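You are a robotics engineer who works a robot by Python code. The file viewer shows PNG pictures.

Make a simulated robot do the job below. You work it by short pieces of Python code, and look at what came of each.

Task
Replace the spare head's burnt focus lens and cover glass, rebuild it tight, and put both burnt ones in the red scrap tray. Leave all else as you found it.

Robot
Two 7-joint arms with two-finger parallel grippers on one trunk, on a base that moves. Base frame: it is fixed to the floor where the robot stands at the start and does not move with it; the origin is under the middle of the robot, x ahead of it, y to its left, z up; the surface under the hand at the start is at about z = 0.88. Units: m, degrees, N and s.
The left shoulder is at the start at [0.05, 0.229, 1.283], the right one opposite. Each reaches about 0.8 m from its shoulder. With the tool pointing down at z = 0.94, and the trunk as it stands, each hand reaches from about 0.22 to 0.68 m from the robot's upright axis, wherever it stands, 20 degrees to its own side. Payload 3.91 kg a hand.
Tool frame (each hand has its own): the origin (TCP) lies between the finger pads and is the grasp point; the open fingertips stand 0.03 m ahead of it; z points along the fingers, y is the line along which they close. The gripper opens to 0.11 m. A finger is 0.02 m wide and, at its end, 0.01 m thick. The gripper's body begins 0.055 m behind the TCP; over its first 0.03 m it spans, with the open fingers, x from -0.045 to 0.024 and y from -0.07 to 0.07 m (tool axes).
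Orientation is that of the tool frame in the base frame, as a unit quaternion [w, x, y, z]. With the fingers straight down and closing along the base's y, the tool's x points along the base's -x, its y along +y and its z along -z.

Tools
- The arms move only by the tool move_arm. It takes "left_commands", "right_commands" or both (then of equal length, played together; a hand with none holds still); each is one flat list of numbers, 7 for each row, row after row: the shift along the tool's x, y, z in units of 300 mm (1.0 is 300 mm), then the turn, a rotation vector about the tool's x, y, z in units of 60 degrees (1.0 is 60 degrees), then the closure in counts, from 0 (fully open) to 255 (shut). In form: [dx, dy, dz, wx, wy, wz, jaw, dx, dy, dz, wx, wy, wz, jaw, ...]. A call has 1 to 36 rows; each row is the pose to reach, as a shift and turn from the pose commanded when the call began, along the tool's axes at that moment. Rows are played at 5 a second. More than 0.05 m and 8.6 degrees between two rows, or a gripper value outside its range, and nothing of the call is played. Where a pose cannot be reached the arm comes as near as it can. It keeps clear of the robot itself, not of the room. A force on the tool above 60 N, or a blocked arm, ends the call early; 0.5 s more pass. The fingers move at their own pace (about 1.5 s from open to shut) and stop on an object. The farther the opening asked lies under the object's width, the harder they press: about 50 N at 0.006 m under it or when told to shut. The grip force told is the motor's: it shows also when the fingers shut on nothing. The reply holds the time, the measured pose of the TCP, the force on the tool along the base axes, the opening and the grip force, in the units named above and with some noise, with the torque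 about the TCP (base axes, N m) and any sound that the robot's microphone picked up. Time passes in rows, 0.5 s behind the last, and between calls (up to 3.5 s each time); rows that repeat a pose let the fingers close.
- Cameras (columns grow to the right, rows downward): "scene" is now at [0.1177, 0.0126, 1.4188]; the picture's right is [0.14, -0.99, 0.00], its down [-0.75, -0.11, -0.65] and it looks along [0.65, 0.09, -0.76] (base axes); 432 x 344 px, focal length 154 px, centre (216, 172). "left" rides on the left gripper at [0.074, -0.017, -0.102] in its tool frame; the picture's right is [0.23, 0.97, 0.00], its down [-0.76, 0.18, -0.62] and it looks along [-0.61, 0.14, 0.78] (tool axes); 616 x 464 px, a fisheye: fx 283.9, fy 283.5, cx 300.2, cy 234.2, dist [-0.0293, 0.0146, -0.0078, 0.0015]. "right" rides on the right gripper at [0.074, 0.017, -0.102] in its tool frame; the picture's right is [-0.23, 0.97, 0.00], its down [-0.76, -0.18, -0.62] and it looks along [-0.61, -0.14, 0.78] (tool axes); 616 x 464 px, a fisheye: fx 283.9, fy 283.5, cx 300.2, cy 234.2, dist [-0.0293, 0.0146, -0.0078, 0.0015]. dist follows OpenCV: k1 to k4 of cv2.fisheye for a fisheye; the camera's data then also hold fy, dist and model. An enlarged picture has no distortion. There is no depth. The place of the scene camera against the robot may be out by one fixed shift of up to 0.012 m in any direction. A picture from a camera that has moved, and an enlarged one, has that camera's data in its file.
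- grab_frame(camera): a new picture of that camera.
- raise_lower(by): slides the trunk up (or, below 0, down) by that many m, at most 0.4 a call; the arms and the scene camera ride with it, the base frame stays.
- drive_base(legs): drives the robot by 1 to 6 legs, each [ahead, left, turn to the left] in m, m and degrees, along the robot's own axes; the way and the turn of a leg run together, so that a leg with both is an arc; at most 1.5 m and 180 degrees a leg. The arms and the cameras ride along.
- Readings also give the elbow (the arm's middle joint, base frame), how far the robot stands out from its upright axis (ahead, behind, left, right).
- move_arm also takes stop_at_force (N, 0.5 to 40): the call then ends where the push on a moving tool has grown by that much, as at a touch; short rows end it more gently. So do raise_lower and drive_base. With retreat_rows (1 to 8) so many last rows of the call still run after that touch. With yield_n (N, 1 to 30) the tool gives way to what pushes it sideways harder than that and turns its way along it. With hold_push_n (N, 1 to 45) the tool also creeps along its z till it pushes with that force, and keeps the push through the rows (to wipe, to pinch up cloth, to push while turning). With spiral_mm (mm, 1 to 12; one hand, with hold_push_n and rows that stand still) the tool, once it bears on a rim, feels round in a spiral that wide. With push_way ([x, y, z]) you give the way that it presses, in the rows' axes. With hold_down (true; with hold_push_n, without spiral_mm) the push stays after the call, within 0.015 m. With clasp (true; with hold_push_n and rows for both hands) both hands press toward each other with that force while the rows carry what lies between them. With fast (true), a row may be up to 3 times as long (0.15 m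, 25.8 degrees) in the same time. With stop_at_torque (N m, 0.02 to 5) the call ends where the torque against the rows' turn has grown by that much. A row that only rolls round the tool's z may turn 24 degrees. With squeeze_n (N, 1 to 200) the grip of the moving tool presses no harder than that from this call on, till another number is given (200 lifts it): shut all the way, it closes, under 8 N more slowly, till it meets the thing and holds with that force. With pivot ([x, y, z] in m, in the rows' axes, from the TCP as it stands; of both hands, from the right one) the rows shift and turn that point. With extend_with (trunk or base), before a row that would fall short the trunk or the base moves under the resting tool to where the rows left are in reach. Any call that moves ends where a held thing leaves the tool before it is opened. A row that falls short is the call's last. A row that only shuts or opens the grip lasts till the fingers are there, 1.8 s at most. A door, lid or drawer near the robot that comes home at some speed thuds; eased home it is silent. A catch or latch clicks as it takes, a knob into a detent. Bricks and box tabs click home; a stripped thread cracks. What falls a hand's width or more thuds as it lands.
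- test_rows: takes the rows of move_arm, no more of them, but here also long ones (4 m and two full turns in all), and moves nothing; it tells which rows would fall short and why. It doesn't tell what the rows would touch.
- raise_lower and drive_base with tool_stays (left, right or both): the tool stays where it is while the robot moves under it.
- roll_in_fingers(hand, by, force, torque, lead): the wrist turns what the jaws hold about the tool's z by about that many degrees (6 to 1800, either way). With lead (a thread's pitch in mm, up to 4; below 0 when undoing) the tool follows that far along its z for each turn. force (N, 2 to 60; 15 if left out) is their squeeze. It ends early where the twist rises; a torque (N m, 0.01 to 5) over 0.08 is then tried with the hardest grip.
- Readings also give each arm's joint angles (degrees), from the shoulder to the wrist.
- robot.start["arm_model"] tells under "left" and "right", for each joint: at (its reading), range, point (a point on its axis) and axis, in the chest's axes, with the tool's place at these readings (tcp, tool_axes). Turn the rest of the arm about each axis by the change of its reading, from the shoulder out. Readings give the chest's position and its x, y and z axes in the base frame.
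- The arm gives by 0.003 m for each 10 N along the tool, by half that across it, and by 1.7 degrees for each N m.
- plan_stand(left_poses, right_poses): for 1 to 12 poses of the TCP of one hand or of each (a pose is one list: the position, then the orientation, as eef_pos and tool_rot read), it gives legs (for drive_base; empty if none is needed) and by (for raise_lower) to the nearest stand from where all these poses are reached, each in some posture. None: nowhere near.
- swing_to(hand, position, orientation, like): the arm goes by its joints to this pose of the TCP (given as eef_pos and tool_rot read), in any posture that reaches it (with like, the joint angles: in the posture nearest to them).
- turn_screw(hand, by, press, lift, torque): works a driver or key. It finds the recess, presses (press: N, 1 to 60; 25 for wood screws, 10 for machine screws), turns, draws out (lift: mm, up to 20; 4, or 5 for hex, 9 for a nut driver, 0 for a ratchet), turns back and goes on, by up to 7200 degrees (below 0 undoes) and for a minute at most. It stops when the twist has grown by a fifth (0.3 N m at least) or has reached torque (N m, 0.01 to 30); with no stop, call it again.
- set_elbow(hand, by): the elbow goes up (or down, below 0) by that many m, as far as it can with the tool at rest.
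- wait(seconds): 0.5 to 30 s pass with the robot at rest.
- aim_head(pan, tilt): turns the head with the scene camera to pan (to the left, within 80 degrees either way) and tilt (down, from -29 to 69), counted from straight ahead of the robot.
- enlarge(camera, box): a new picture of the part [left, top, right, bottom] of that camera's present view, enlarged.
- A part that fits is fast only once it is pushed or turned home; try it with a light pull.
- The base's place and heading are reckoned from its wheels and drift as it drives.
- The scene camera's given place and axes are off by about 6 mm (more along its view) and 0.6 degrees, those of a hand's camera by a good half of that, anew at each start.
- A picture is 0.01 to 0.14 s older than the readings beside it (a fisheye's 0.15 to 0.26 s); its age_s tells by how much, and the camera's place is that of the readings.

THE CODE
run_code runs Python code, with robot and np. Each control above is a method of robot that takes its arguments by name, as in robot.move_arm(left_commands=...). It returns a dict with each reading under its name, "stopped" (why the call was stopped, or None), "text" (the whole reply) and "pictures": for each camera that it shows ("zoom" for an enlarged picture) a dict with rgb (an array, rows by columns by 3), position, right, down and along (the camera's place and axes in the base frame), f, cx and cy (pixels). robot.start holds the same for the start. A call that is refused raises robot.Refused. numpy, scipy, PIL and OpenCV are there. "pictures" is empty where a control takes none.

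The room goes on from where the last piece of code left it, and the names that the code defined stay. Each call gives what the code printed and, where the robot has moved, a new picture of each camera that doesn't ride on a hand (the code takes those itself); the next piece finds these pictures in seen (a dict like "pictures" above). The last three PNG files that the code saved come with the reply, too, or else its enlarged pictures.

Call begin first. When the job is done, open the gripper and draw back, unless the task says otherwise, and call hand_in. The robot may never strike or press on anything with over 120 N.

Request:
begin()

```text
The code runs in /workdir/runs/start0.
t: 0.0
left_eef_pos: [0.4604, 0.279, 1.192]
left_tool_rot: [0.0, -0.001, 1.0, 0.0]
left_ft_force: [0.7, 0.3, 0.0]
left_ft_torque: [-0.03, -0.01, 0.02]
left_gripper_width: 0.1098
left_finger_force: 0.0
left_joint angles: [124.7, 52.1, -118.2, 99.3, -69.7, 87.1, -138.4]
left_elbow: [0.2228, 0.4637, 1.3908]
right_eef_pos: [0.5462, -0.1882, 1.001]
right_tool_rot: [0.0, 0.0, 1.0, -0.001]
right_ft_force: [-0.1, 0.3, -0.8]
right_ft_torque: [0.01, 0.01, 0.01]
right_gripper_width: 0.1098
right_finger_force: 0.0
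right_joint angles: [43.2, -16.3, 14.2, 76.0, -23.9, -115.2, -10.3]
right_elbow: [0.2704, -0.1452, 1.0766]
trunk travel left (down, up): [-0.503, 0.0]
robot x, y, heading: [0.0002, 0.0019, 0.2]
stands out: [0.59, 0.295, 0.535, 0.295]
chest position: [-0.0001, 0.0006, 1.2824]
chest axes: [[1.0, 0.0, 0.0], [0.0, 1.0, 0.0], [0.0, 0.0, 1.0]]
head pan, tilt: [8.1, 49.3]
at 0 s; pictures: scene
```

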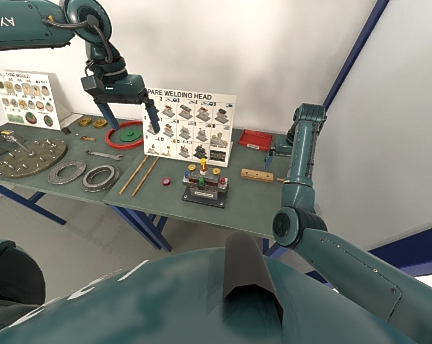

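```python
from PIL import Image
def save(p,name):
    Image.fromarray(np.asarray(p['rgb']).astype('uint8')).save(name)
r=robot.enlarge(camera='scene',box=[135,80,245,170]); save(r['pictures']['zoom'],'a.png')
print(r['text'])
r=robot.enlarge(camera='scene',box=[150,145,250,220]); save(r['pictures']['zoom'],'b.png')
r=robot.enlarge(camera='scene',box=[220,115,320,195]); save(r['pictures']['zoom'],'c.png')
print({k:(v if k!='pictures' else None) for k,v in robot.start.items()})
```

```text
3.82 times; it has an f, cx and cy of its own
{'stopped': None, 'text': 't: 0.0\nleft_eef_pos: [0.4604, 0.279, 1.192]\nleft_tool_rot: [0.0, -0.001, 1.0, 0.0]\nleft_ft_force: [0.7, 0.3, 0.0]\nleft_ft_torque: [-0.03, -0.01, 0.02]\nleft_gripper_width: 0.1098\nleft_finger_force: 0.0\nleft_joint angles: [124.7, 52.1, -118.2, 99.3, -69.7, 87.1, -138.4]\nleft_elbow: [0.2228, 0.4637, 1.3908]\nright_eef_pos: [0.5462, -0.1882, 1.001]\nright_tool_rot: [0.0, 0.0, 1.0, -0.001]\nright_ft_force: [-0.1, 0.3, -0.8]\nright_ft_torque: [0.01, 0.01, 0.01]\nright_gripper_width: 0.1098\nright_finger_force: 0.0\nright_joint angles: [43.2, -16.3, 14.2, 76.0, -23.9, -115.2, -10.3]\nright_elbow: [0.2704, -0.1452, 1.0766]\ntrunk travel left (down, up): [-0.503, 0.0]\nrobot x, y, heading: [0.0002, 0.0019, 0.2]\nstands out: [0.59, 0.295, 0.535, 0.295]\nchest position: [-0.0001, 0.0006, 1.2824]\nchest axes: [[1.0, 0.0, 0.0], [0.0, 1.0, 0.0], [0.0, 0.0, 1.0]]\nhead pan, tilt: [8.1, 49.3]', 't': 0.0, 'left_eef_pos': [0.4604, 0.279, 1.192], 'left_tool_rot': [0.0, -0.001, 1.0, 0.0], 'left_ft_force': [0.7, 0.3, 0.0], 'left_ft_torque': [-0.03, -0.01, 0.02], 'left_gripper_width': 0.1098, 'left_finger_force': 0.0, 'left_joint angles': [124.7, 52.1, -118.2, 99.3, -69.7, 87.1, -138.4], 'left_elbow': [0.2228, 0.4637, 1.3908], 'right_eef_pos':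 [0.5462, -0.1882, 1.001], 'right_tool_rot': [0.0, 0.0, 1.0, -0.001], 'right_ft_force': [-0.1, 0.3, -0.8], 'right_ft_torque': [0.01, 0.01, 0.01], 'right_gripper_width': 0.1098, 'right_finger_force': 0.0, 'right_joint angles': [43.2, -16.3, 14.2, 76.0, -23.9, -115.2, -10.3], 'right_elbow': [0.2704, -0.1452, 1.0766], 'trunk travel left (down, up)': [-0.503, 0.0], 'robot x, y, heading': [0.0002, 0.0019, 0.2], 'stands out': [0.59, 0.295, 0.535, 0.295], 'chest position': [-0.0001, 0.0006, 1.2824], 'chest axes': [[1.0, 0.0, 0.0], [0.0, 1.0, 0.0], [0.0, 0.0, 1.0]], 'head pan, tilt': [8.1, 49.3], 'pictures': None, 'arm_model': {'left': {'at': [124.68, 52.11, -118.21, 99.33, -69.75, 87.15, -138.4], 'range': [[-66.0, 170.0], [-23.0, 147.0], [-147.0, 147.0], [2.0, 144.0], [-164.0, 164.0], [-115.0, 115.0], [-172.0, 172.0]], 'point': [[0.05, 0.1646, 0.0], [0.05, 0.229, 0.0], [0.097, 0.3024, 0.0325], [0.2234, 0.4628, 0.1085], [0.3079, 0.4131, 0.1106], [0.4604, 0.278, 0.1005], [0.4605, 0.2781, 0.0455]], 'axis': [[0.0, -1.0, 0.0], [-0.569, 0.0, 0.8223], [-0.5051, -0.7892, -0.3495], [0.1947, 0.2903, -0.9369], [-0.7479, 0.662, 0.0497], [0.6628, 0.7488, 0.0003], [-0.0002, -0.0002, 1.0]], 'slides': [False, False, False, False, False, False, False], 'tcp': [0.4605, 0.2781, -0.0895], 'tool_axes': [[-1.0, -0.0015, -0.0002], [-0.0015, 1.0, 0.0002], [0.0002, 0.0002, -1.0]]}, 'right': {'at': [43.23, -16.26, 14.21, 76.03, -23.87, -115.17, -10.27], 'range': [[-66.0, 170.0], [-23.0, 147.0], [-147.0, 147.0], [2.0, 144.0], [-164.0, 164.0], [-115.0, 115.0], [-172.0, 172.0]], 'point': [[0.05, -0.1646, 0.0], [0.05, -0.229, 0.0], [0.1112, -0.203, -0.0651], [0.2689, -0.1469, -0.2046], [0.3635, -0.1558, -0.1801], [0.545, -0.1887, -0.093], [0.5451, -0.1887, -0.148]], 'axis': [[0.0, -1.0, 0.0], [-0.7286, 0.0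, -0.6849], [0.6575, 0.28, -0.6995], [0.007, -0.9306, -0.3659], [0.8898, -0.1612, 0.4269], [-0.1782, -0.984, 0.0], [0.0018, -0.0003, -1.0]], 'slides': [False, False, False, False, False, False, False], 'tcp': [0.5453, -0.1888, -0.283], 'tool_axes': [[-1.0, 0.0, -0.0018], [0.0, 1.0, -0.0003], [0.0018, -0.0003, -1.0]]}}}
at 0 s; pictures: a.png, b.png, c.png
```

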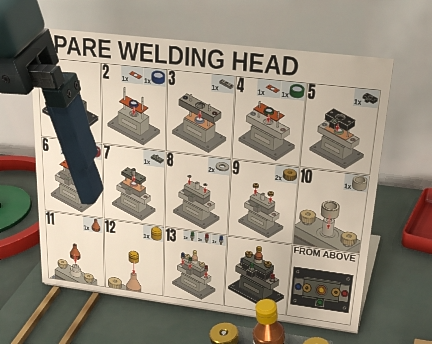

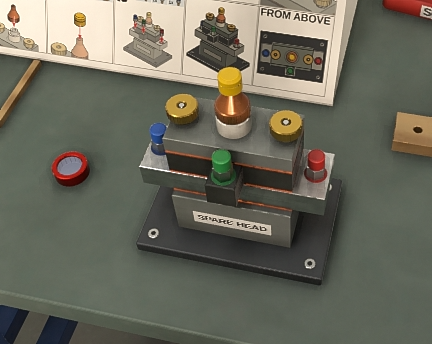

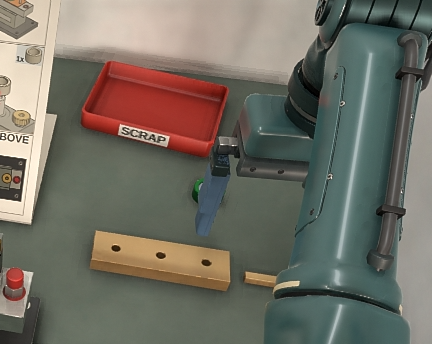

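```python
r=robot.grab_frame(camera='left'); save(r['pictures']['left'],'a.png'); print({k:v for k,v in r['pictures']['left'].items() if k!='rgb'})
r=robot.grab_frame(camera='right'); save(r['pictures']['right'],'b.png'); print({k:v for k,v in r['pictures']['right'].items() if k!='rgb'})
r=robot.grab_frame(camera='scene'); p=r['pictures']['scene']; print({k:v for k,v in p.items() if k!='rgb'})
Image.fromarray(p['rgb']).resize((1296,1032),Image.LANCZOS).save('c.png')
```

```text
{'position': array([0.3867, 0.2596, 1.2951]), 'right': array([-0.2286,  0.9735, -0.001 ]), 'down': array([0.7607, 0.1792, 0.6239]), 'along': array([ 0.6076,  0.1419, -0.7815]), 'f': 283.9, 'cx': 300.2, 'cy': 234.2, 'fy': 283.5, 'dist': array([-0.0293,  0.0146, -0.0078,  0.0015]), 'model': 'fisheye', 'age_s': 0.187}
{'position': array([ 0.4719, -0.1706,  1.1017]), 'right': array([2.278e-01, 9.737e-01, 2.000e-04]), 'down': array([ 0.7605, -0.1781,  0.6244]), 'along': array([ 0.6081, -0.1421, -0.781 ]), 'f': 283.9, 'cx': 300.2, 'cy': 234.2, 'fy': 283.5, 'dist': array([-0.0293,  0.0146, -0.0078,  0.0015]), 'model': 'fisheye', 'age_s': 0.204}
{'position': array([0.1177, 0.0126, 1.4188]), 'right': array([ 0.1408, -0.99  ,  0.    ]), 'down': array([-0.7508, -0.1068, -0.6518]), 'along': array([ 0.6453,  0.0918, -0.7584]), 'f': 154.4, 'cx': 216.0, 'cy': 172.0, 'age_s': 0.041}
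at 0 s; pictures: a.png, b.png, c.png
```

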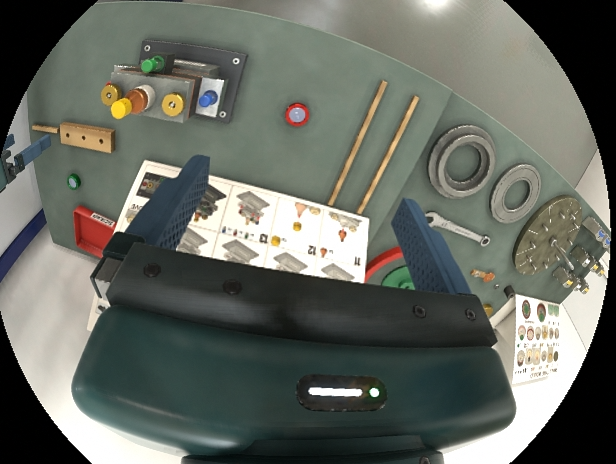

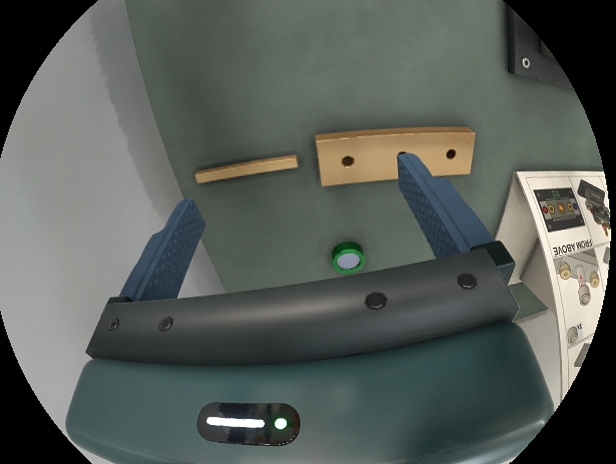

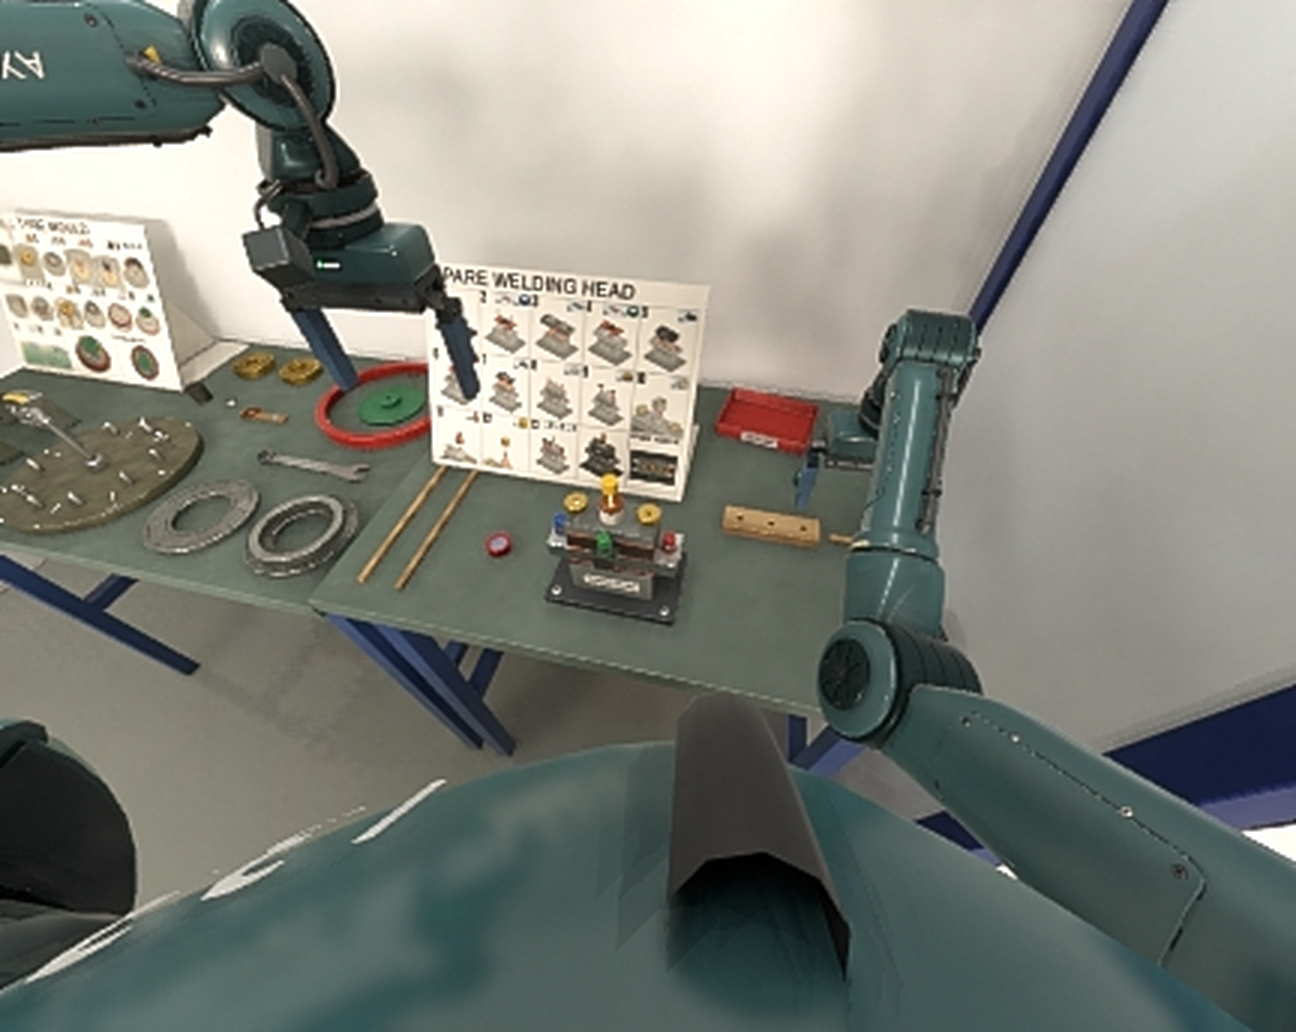

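```python
from scipy.spatial.transform import Rotation as Rot
import cv2
S={'last':robot.start}
JAW={'left':0,'right':0}
def q2R(q): return Rot.from_quat([q[1],q[2],q[3],q[0]]).as_matrix()
def R2q(R):
    q=Rot.from_matrix(R).as_quat(); return [float(q[3]),float(q[0]),float(q[1]),float(q[2])]
def upd(r):
    if 'left_eef_pos' in r: S['last']=r
    return r
def pose(h):
    r=S['last']; return np.array(r[h+'_eef_pos']), q2R(r[h+'_tool_rot'])
def Rz(a): return Rot.from_euler('z',a,degrees=True).as_matrix()
def Ry(a): return Rot.from_euler('y',a,degrees=True).as_matrix()
def Rx(a): return Rot.from_euler('x',a,degrees=True).as_matrix()
RD=np.array([[-1,0,0],[0,1,0],[0,0,-1.]])
def down(yaw=0): return Rz(yaw)@RD
def brief(r,h):
    p=r[h+'_eef_pos'];R=q2R(r[h+'_tool_rot'])
    print(h,'t',r['t'],'p',p,'z',np.round(R[:,2],3),'y',np.round(R[:,1],3),'F',r[h+'_ft_force'],'T',r[h+'_ft_torque'],'w',r[h+'_gripper_width'],'gf',r[h+'_finger_force'],'stop',r['stopped'])
    known=('t:','left_','right_','trunk travel','robot x','stands out','chest','head pan')
    ex=[l for l in r['text'].split('\n') if not l.startswith(known)]
    if ex: print('   >>',' | '.join(ex))
def rows_to(h,p,R=None,jaw=None,step=0.03,astep=7,n=None):
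    p0,R0=pose(h)
    if R is None: R=R0
    d=R0.T@(np.array(p)-p0); w=Rot.from_matrix(R0.T@R).as_rotvec(degrees=True)
    if n is None: n=max(1,int(np.ceil(np.linalg.norm(d)/step)),int(np.ceil(np.linalg.norm(w)/astep)))
    j=JAW[h] if jaw is None else jaw
    return [list(d*(i/n)/0.3)+list(w*(i/n)/60)+[j] for i in range(1,n+1)]
def flat(rows): return [float(x) for r in rows for x in r]
def play(h,rows,quiet=False,**kw):
    r=upd(robot.move_arm(**{h+'_commands':flat(rows)},**kw)); JAW[h]=rows[-1][6]
    if not quiet: brief(r,h)
    return r
def go(h,p,R=None,jaw=None,step=0.03,astep=7,quiet=False,**kw):
    rows=rows_to(h,p,R,jaw,step,astep)
    if len(rows)>36:
        r=play(h,rows[:36],quiet,**kw)
        if r['stopped']: return r
        return go(h,p,R,jaw,step,astep,quiet,**kw)
    return play(h,rows,quiet,**kw)
def test(h,p,R=None):
    r=robot.test_rows(**{h+'_commands':flat(rows_to(h,p,R,step=0.05,astep=8)[:36])}); print(r['text']); return r
def zoom(cam,box,name=None,scale=None):
    p=robot.enlarge(camera=cam,box=[int(b) for b in box])['pictures']['zoom']
    if name:
        im=Image.fromarray(p['rgb'])
        if scale: im=im.resize((int(im.width*scale),int(im.height*scale)),Image.LANCZOS)
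        im.save(name)
    return p
def grab(cam,name=None):
    p=robot.grab_frame(camera=cam)['pictures'][cam]
    if name: save(p,name)
    return p
def ray(p,u,v):
    if p.get('model')=='fisheye':
        K=np.array([[p['f'],0,p['cx']],[0,p['fy'],p['cy']],[0,0,1]])
        x,y=cv2.fisheye.undistortPoints(np.array([[[u,v]]],float),K,np.array(p['dist'],float))[0,0]
    else:
        x=(u-p['cx'])/p['f']; y=(v-p['cy'])/p.get('fy',p['f'])
    d=x*np.array(p['right'])+y*np.array(p['down'])+np.array(p['along'])
    return np.array(p['position']),d/np.linalg.norm(d)
def hit(p,u,v,z):
    o,d=ray(p,u,v); return o+d*(z-o[2])/d[2]
def proj(p,X):
    X=np.atleast_2d(X)-np.array(p['position'])
    c=np.stack([X@np.array(p['right']),X@np.array(p['down']),X@np.array(p['along'])],1)
    if p.get('model')=='fisheye':
        r=np.hypot(c[:,0],c[:,1]); th=np.arctan2(r,c[:,2]); k=p['dist']
        td=th*(1+k[0]*th**2+k[1]*th**4+k[2]*th**6+k[3]*th**8); s=td/np.maximum(r,1e-12)
        return np.stack([p['cx']+p['f']*c[:,0]*s,p['cy']+p['fy']*c[:,1]*s],1)
    return np.stack([p['cx']+p['f']*c[:,0]/c[:,2],p['cy']+p.get('fy',p['f'])*c[:,1]/c[:,2]],1)
def tri(rays):
    A=np.zeros((3,3));b=np.zeros(3)
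    for o,d in rays:
        M=np.eye(3)-np.outer(d,d);A+=M;b+=M@o
    X=np.linalg.solve(A,b)
    return X,[round(float(np.linalg.norm(np.cross(X-o,d)))*1000,2) for o,d in rays]
np.set_printoptions(precision=4,suppress=True)
sc=grab('scene')
for n,(u,v) in dict(posterBL=(144,155),posterBR=(227,166),red=(166,182),baseFL=(182,199),baseFR=(224,208),tray=(256,141),wood=(257,176)).items(): print(n,hit(sc,u,v,0.88))
go('left',[0.40,0.38,1.192])
zoom('scene',[140,84,240,170],'a.png',2)
```

```text
posterBL [0.6374 0.4561 0.88  ]
posterBR [0.6208 0.0313 0.88  ]
red [0.4886 0.2855 0.88  ]
baseFL [0.416  0.1924 0.88  ]
baseFR [0.4003 0.0218 0.88  ]
tray [ 0.8325 -0.1104  0.88  ]
wood [ 0.5786 -0.1082  0.88  ]
left t 1.4 p [0.4, 0.3775, 1.1929] z [ 0.002  0.    -1.   ] y [0. 1. 0.] F [0.3, 0.2, 0.7] T [0.01, -0.02, 0.01] w 0.1098 gf 0.0 stop None
   >> left joints allow a turn about the tool's z of: [20.0, -320.0]
at 1 s; pictures: scene, a.png
```

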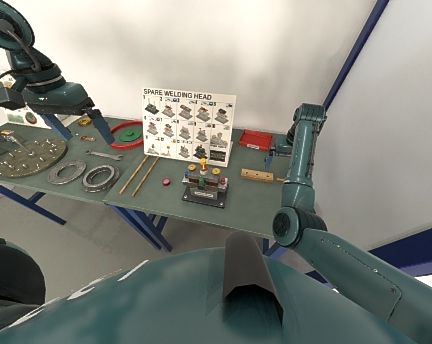

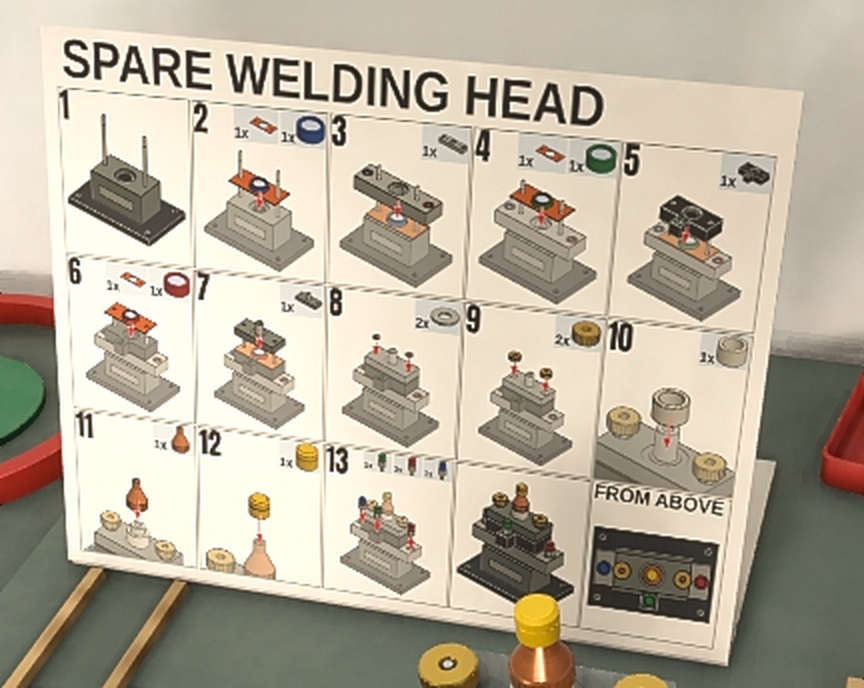

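```python
zoom('scene',[144,92,192,130],'a.png',2.5)
zoom('scene',[188,96,236,134],'b.png',2.5)
zoom('scene',[144,122,192,160],'c.png',2.5)
```

```text
at 1 s; pictures: a.png, b.png, c.png
```

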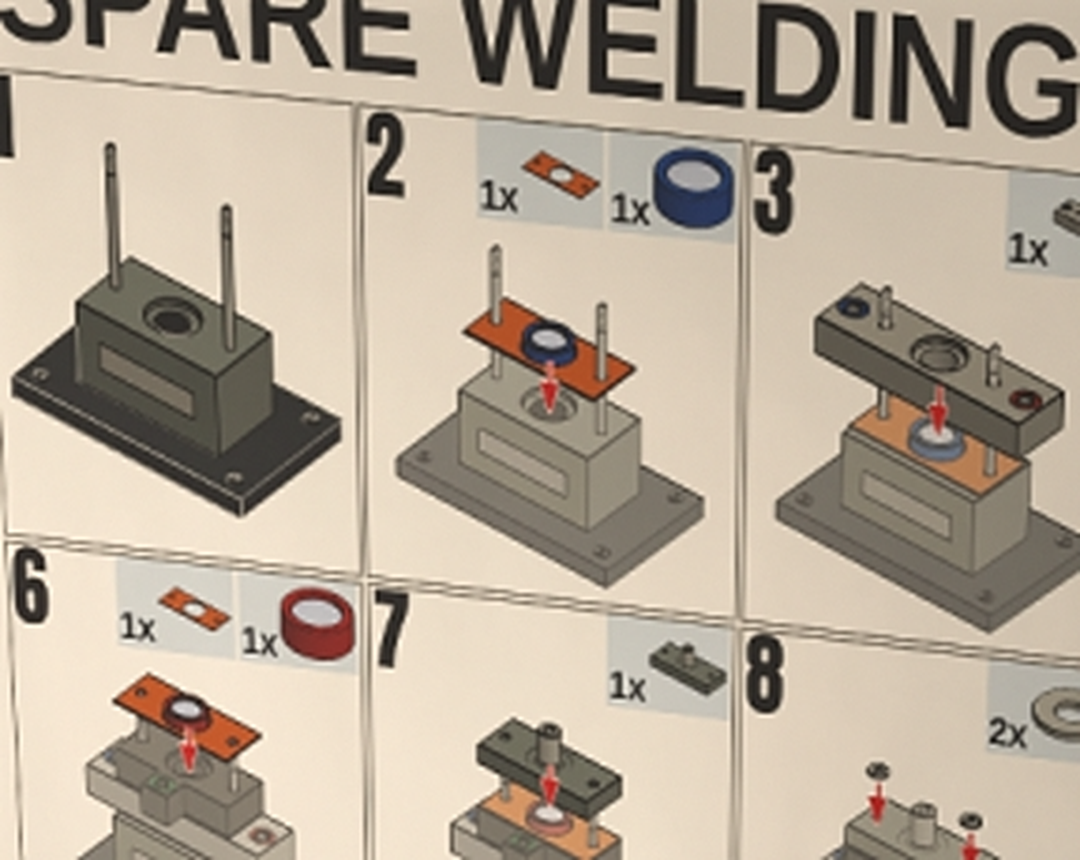

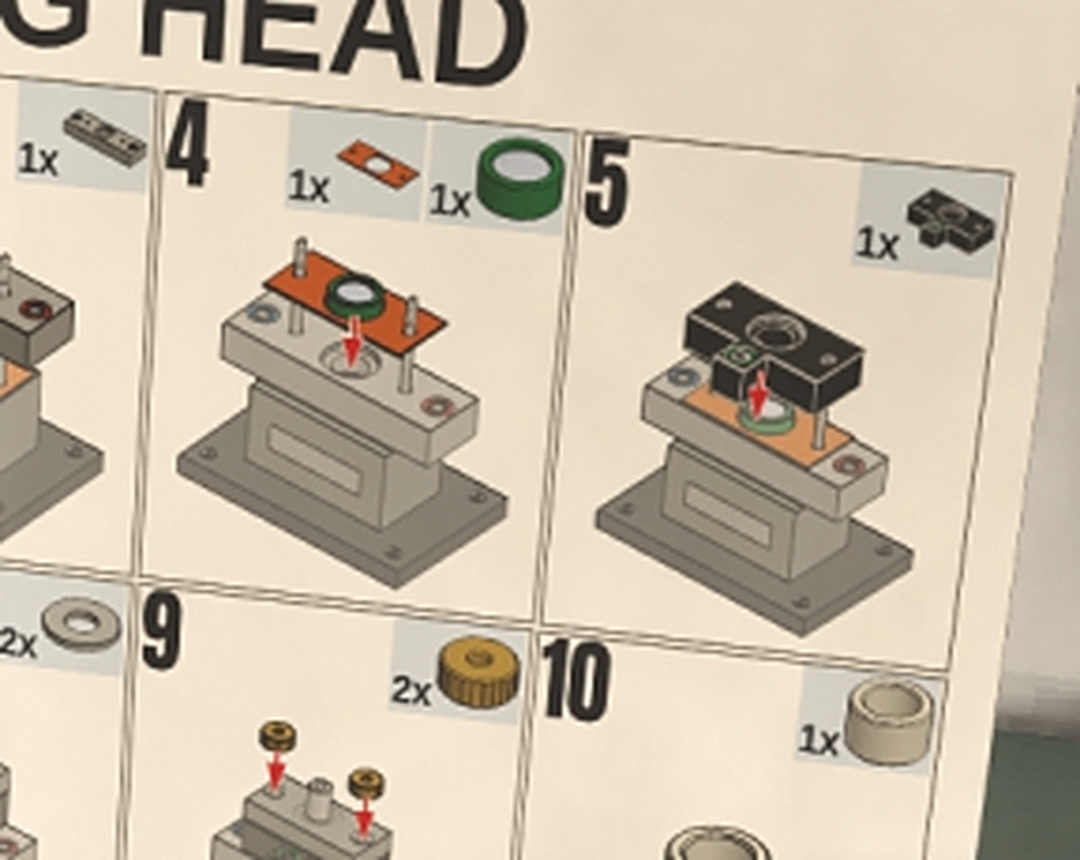

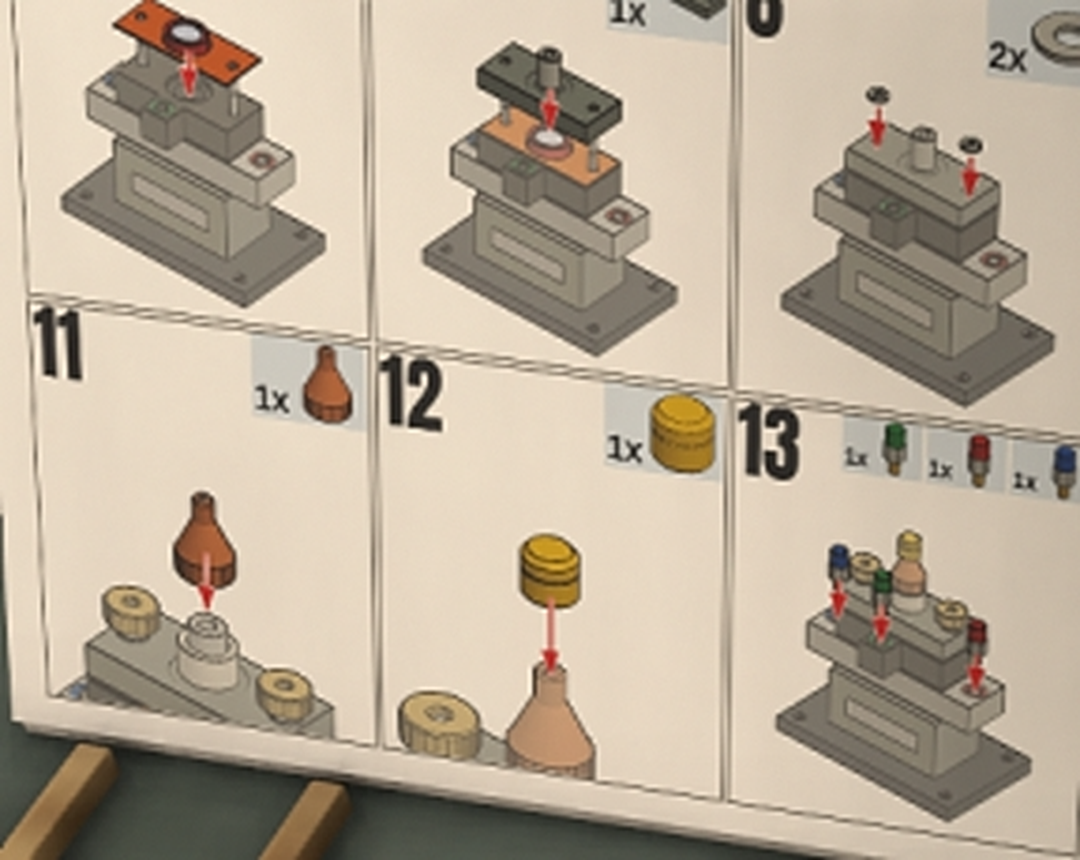

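```python
zoom('scene',[186,128,234,166],'a.png',2.5)
s1=zoom('scene',[174,155,238,211],'b.png',2.5)
go('left',[0.44,0.16,1.17])
l1=grab('left','c.png')
```

```text
left t 3.5 p [0.4409, 0.1626, 1.1699] z [ 0.  0. -1.] y [-0.002  1.     0.   ] F [-0.2, 0.4, 0.1] T [-0.02, -0.01, -0.02] w 0.1098 gf 0.1 stop None
   >> left joints allow a turn about the tool's z of: [50.0, -300.0]
at 4 s; pictures: scene, a.png, b.png, c.png
```

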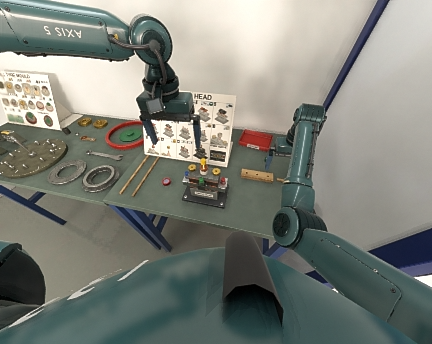

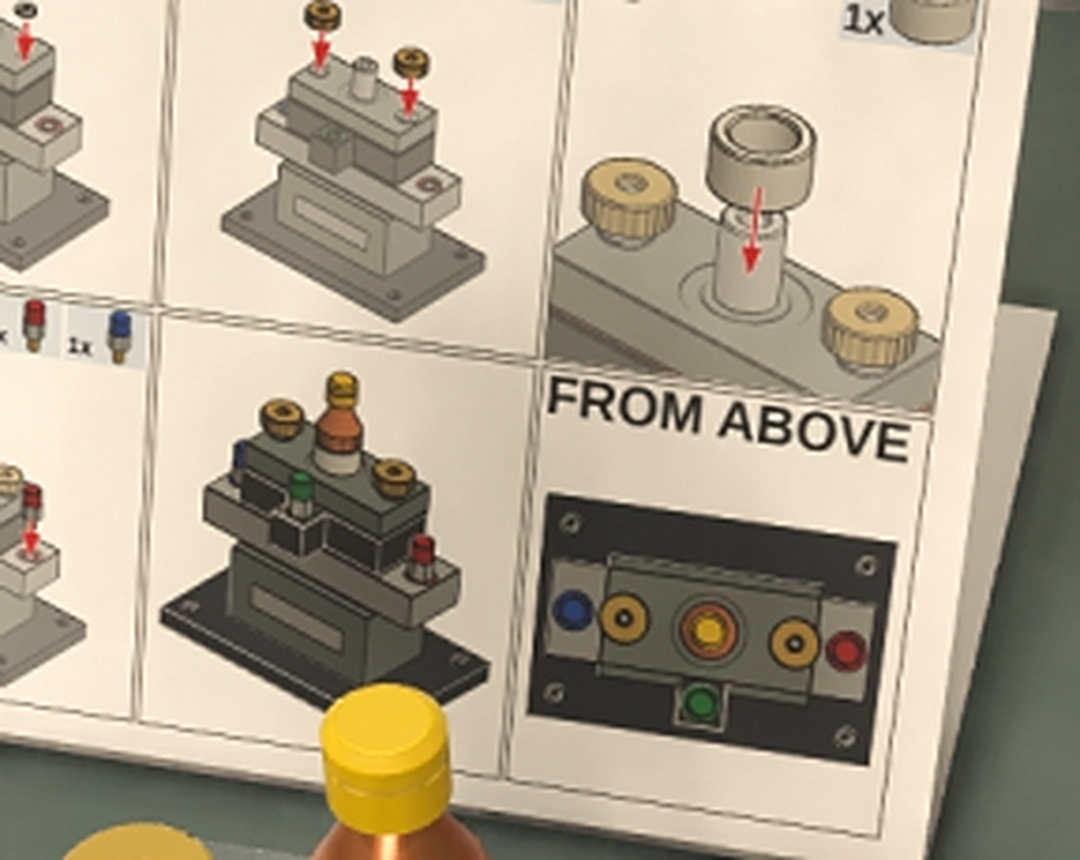

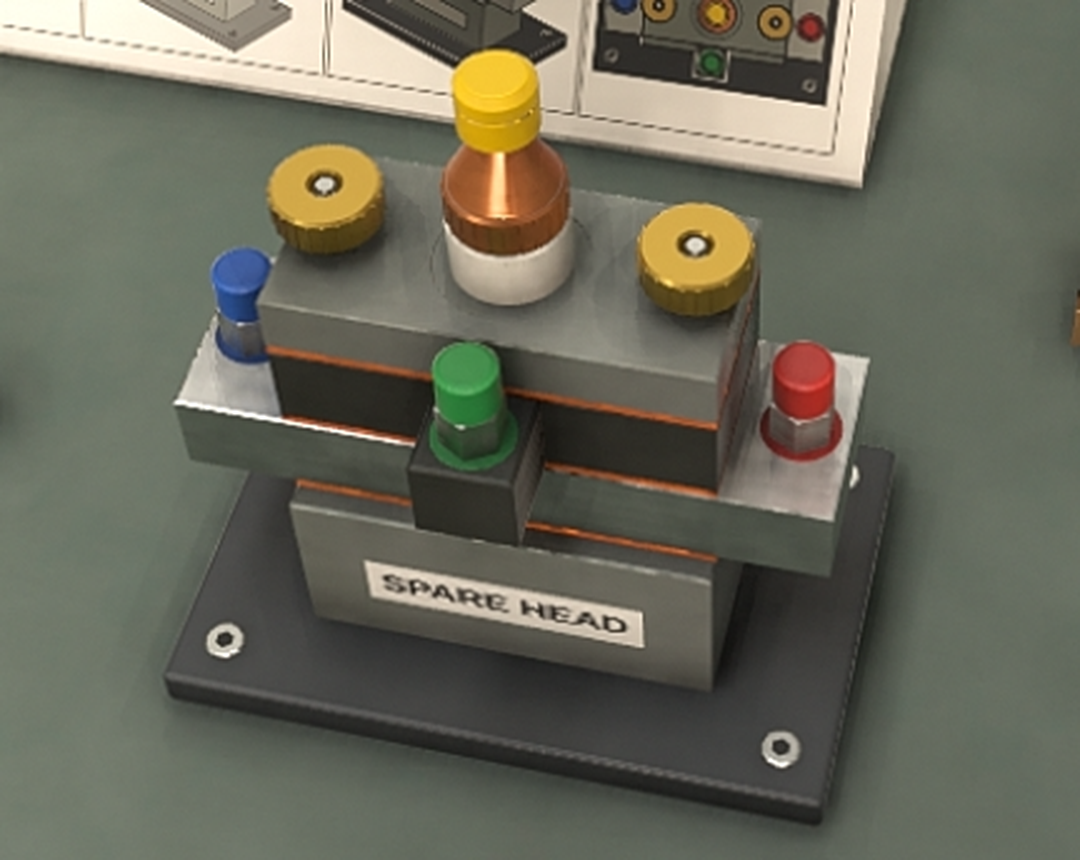

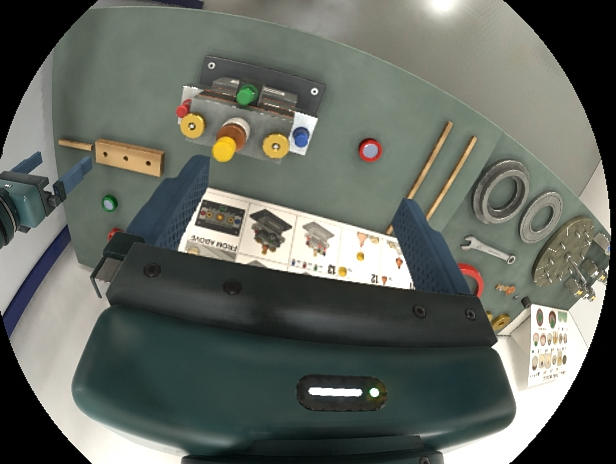

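```python
V=[]
def look(h,X,half=75,name=None,scale=2,g=None):
    g=grab(h) if g is None else g
    u,v=proj(g,X)[0]
    hw=half; hh=half*464/616
    u=min(max(u,hw),616-hw); v=min(max(v,hh),464-hh)
    return zoom(h,[u-hw,v-hh,u+hw,v+hh],name,scale)
z=zoom('left',[165,45,335,175],'a.png',2); V.append(z)
print({k:v for k,v in z.items() if k!='rgb'}, z['rgb'].shape)
go('left',[0.38,0.10,1.14])
z=look('left',[0.455,0.11,0.98],100,'b.png'); V.append(z)
```

```text
{'position': array([0.3665, 0.1451, 1.273 ]), 'right': array([-0.2285,  0.9735,  0.0008]), 'down': array([0.7609, 0.1781, 0.6239]), 'along': array([ 0.6073,  0.1432, -0.7815]), 'f': 782.9, 'cx': 499.9, 'cy': 741.7, 'age_s': 0.176} (616, 616, 3)
left t 4.7 p [0.3788, 0.0983, 1.1415] z [ 0.002  0.002 -1.   ] y [-0.002  1.     0.002] F [0.4, 0.1, 0.1] T [-0.02, 0.0, -0.01] w 0.1098 gf 0.0 stop None
   >> left joints allow a turn about the tool's z of: [70.0, -300.0]
at 5 s; pictures: scene, a.png, b.png
```

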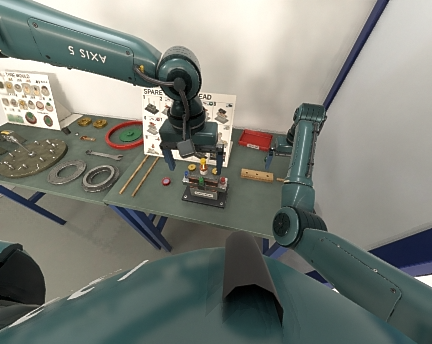

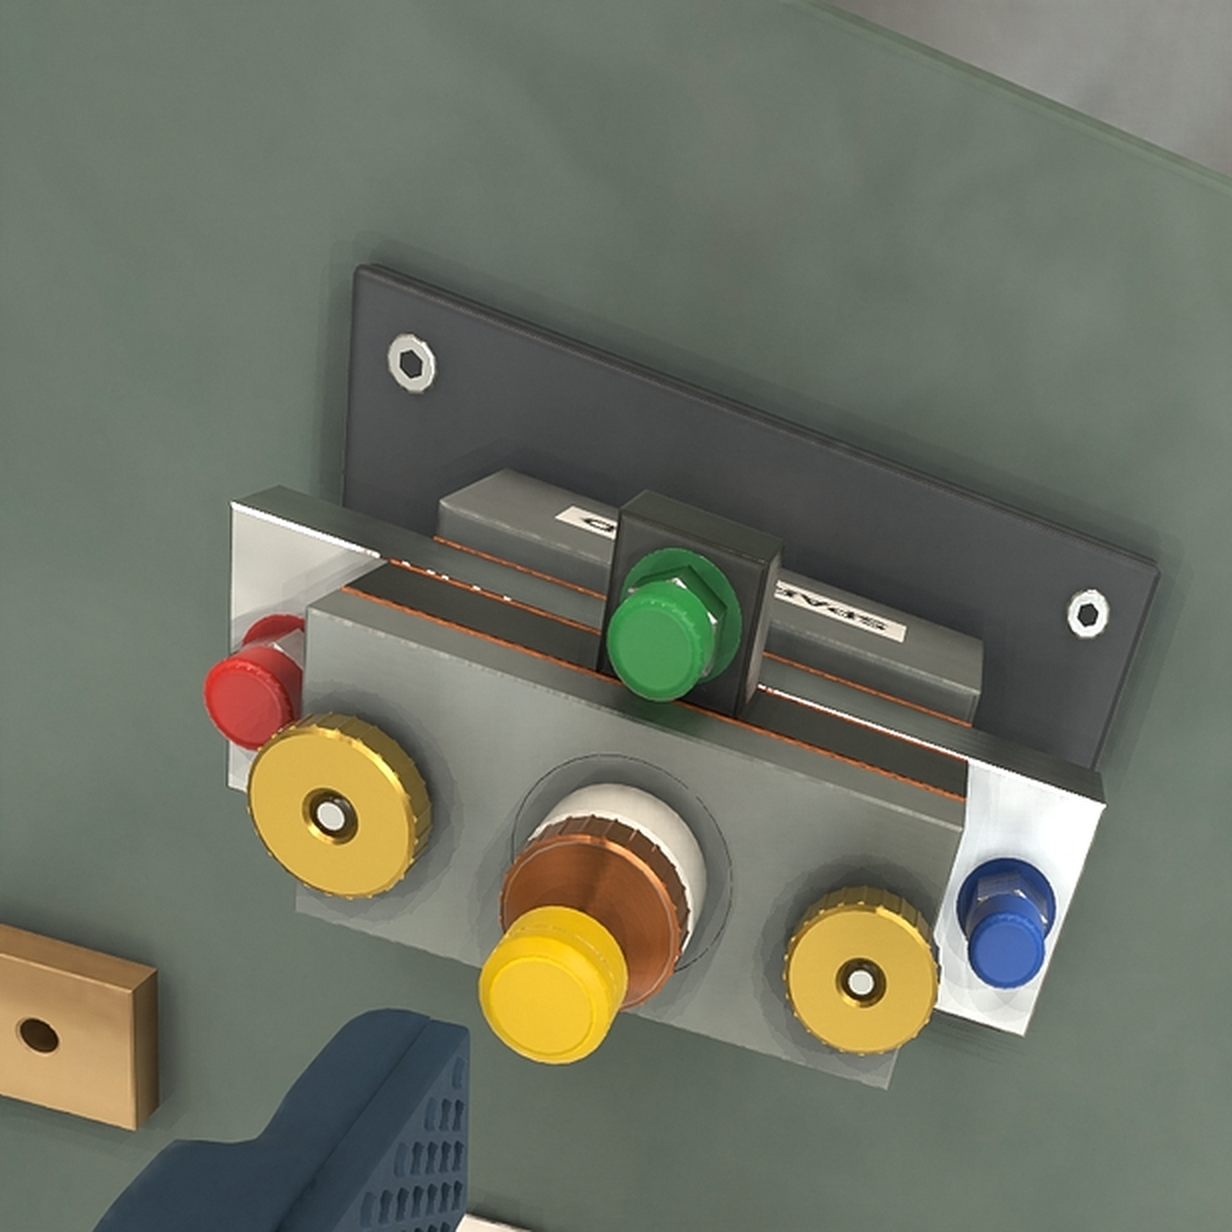

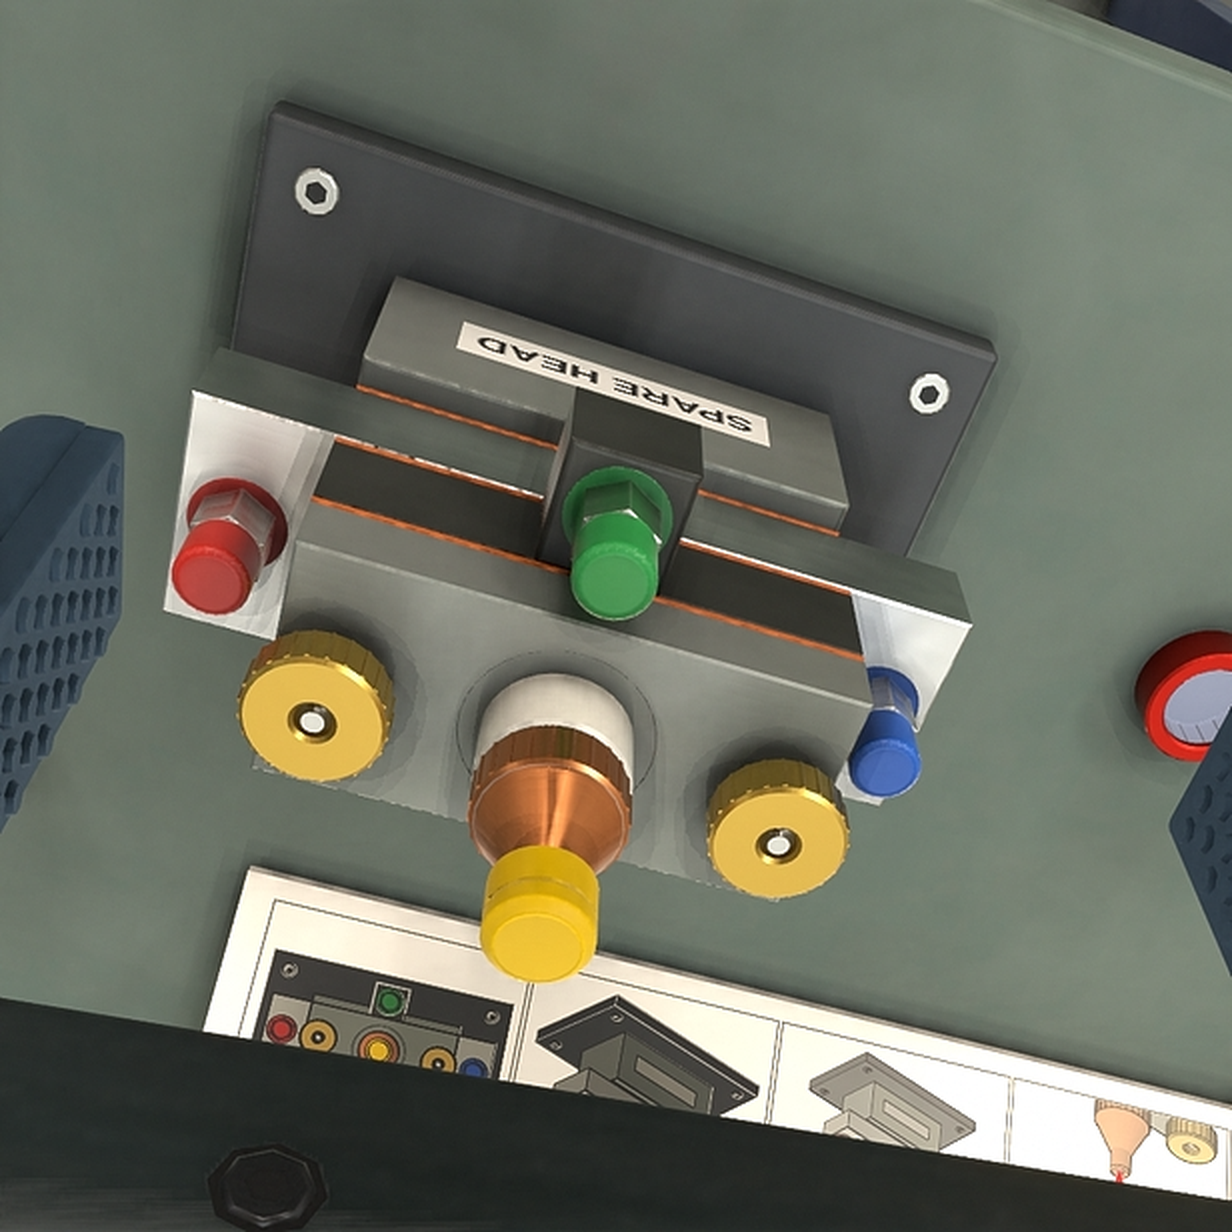

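```python
F={'studR':[(331,816),(312,721)],'studL':[(861,982),(778,845)],'scrR':[(411,363),(316,192)],'scrL':[(1088,613),(929,394)],
'p3R':[(232,503),(194,392)],'p3L':[(1104,805),(970,626)],'topR':[(309,607),(297,543)],'topL':[(962,828),(872,706)],
'gsk2R':[(343,589),(313,498)],'gsk2L':[(965,798),(864,658)],'gsk1R':[(388,561),(335,438)],'cap':[(547,1003),(538,939)],'green':[(657,652),(614,585)],'red':[(247,705),(210,581)],'blue':[(1005,957),(885,767)],'lugL':[(779,563),(701,477)]}
for k,v in F.items():
    X,e=tri([ray(V[i],v[i][0]/2,v[i][1]/2) for i in range(2)]); print(k,X,e)
for k,v,w in [('studR',(694,245),0),('studL',(324,185),0),('scrR',(780,748),0),('scrL',(225,639),0)]:
    X,e=tri([ray(V[i],F[k][i][0]/2,F[k][i][1]/2) for i in range(2)]+[ray(s1,v[0]/2.5,v[1]/2.5)]); print(k,X,e)
```

```text
studR [0.4627 0.0568 1.0101] [1.04, 1.04]
studL [0.47   0.1443 1.0105] [1.1, 1.1]
scrR [0.4157 0.0299 0.8721] [0.99, 0.99]
scrL [0.4281 0.1796 0.872 ] [0.93, 0.93]
p3R [0.4341 0.0214 0.9499] [1.03, 1.03]
p3L [0.448  0.1846 0.9494] [1.1, 1.1]
topR [0.4365 0.0494 0.9959] [1.26, 1.26]
topL [0.4456 0.1564 0.9954] [1.05, 1.05]
gsk2R [0.4369 0.049  0.9774] [1.03, 1.03]
gsk2L [0.4452 0.1566 0.9785] [1.0, 1.0]
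gsk1R [0.4366 0.0487 0.9514] [0.84, 0.84]
cap [0.4671 0.1004 1.0524] [1.13, 1.13]
green [0.4293 0.1039 1.0006] [1.26, 1.26]
red [0.4598 0.0312 0.9744] [1.02, 1.02]
blue [0.4739 0.1711 0.9705] [0.54, 0.54]
lugL [0.418  0.1178 0.9731] [1.95, 1.95]
studR [0.4576 0.0597 1.022 ] [1.78, 3.21, 2.11]
studL [0.465  0.1441 1.0211] [0.93, 3.53, 2.73]
scrR [0.4136 0.0325 0.8846] [1.73, 1.92, 1.1]
scrL [0.4255 0.1783 0.8843] [0.94, 2.57, 1.68]
at 5 s; pictures: none, as the robot has not moved
```

```python
go('right',[0.54,-0.19,1.10])
robot.wait(seconds=0.5)
g=grab('right','a.png')
z=zoom('scene',[225,120,305,190],'b.png',2.5); 
for n,(u,v) in dict(trayFL=(80,120),trayFR=(210,150),trayBL=(106,62),trayBR=(229,90)).items():
    pass
print(z['f'],z['cx'],z['cy'],z['rgb'].shape)
sz=z; gr=g
```

```text
right t 5.3 p [0.5454, -0.1888, 1.0084] z [ 0.    -0.002 -1.   ] y [ 0.     1.    -0.002] F [0.3, 0.0, -0.1] T [0.02, 0.02, -0.01] w 0.1098 gf 0.1 stop None
   >> right hand out of reach, approached as far as the arm can: row 1 (row 1: the arm would meet the robot's body; short by 0.015 m and 0.0 degrees) | right joints allow a turn about the tool's z of: [0.0, -150.0]
758.7 -24.8 255.5 (344, 432, 3)
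at 6 s; pictures: scene, a.png, b.png
```

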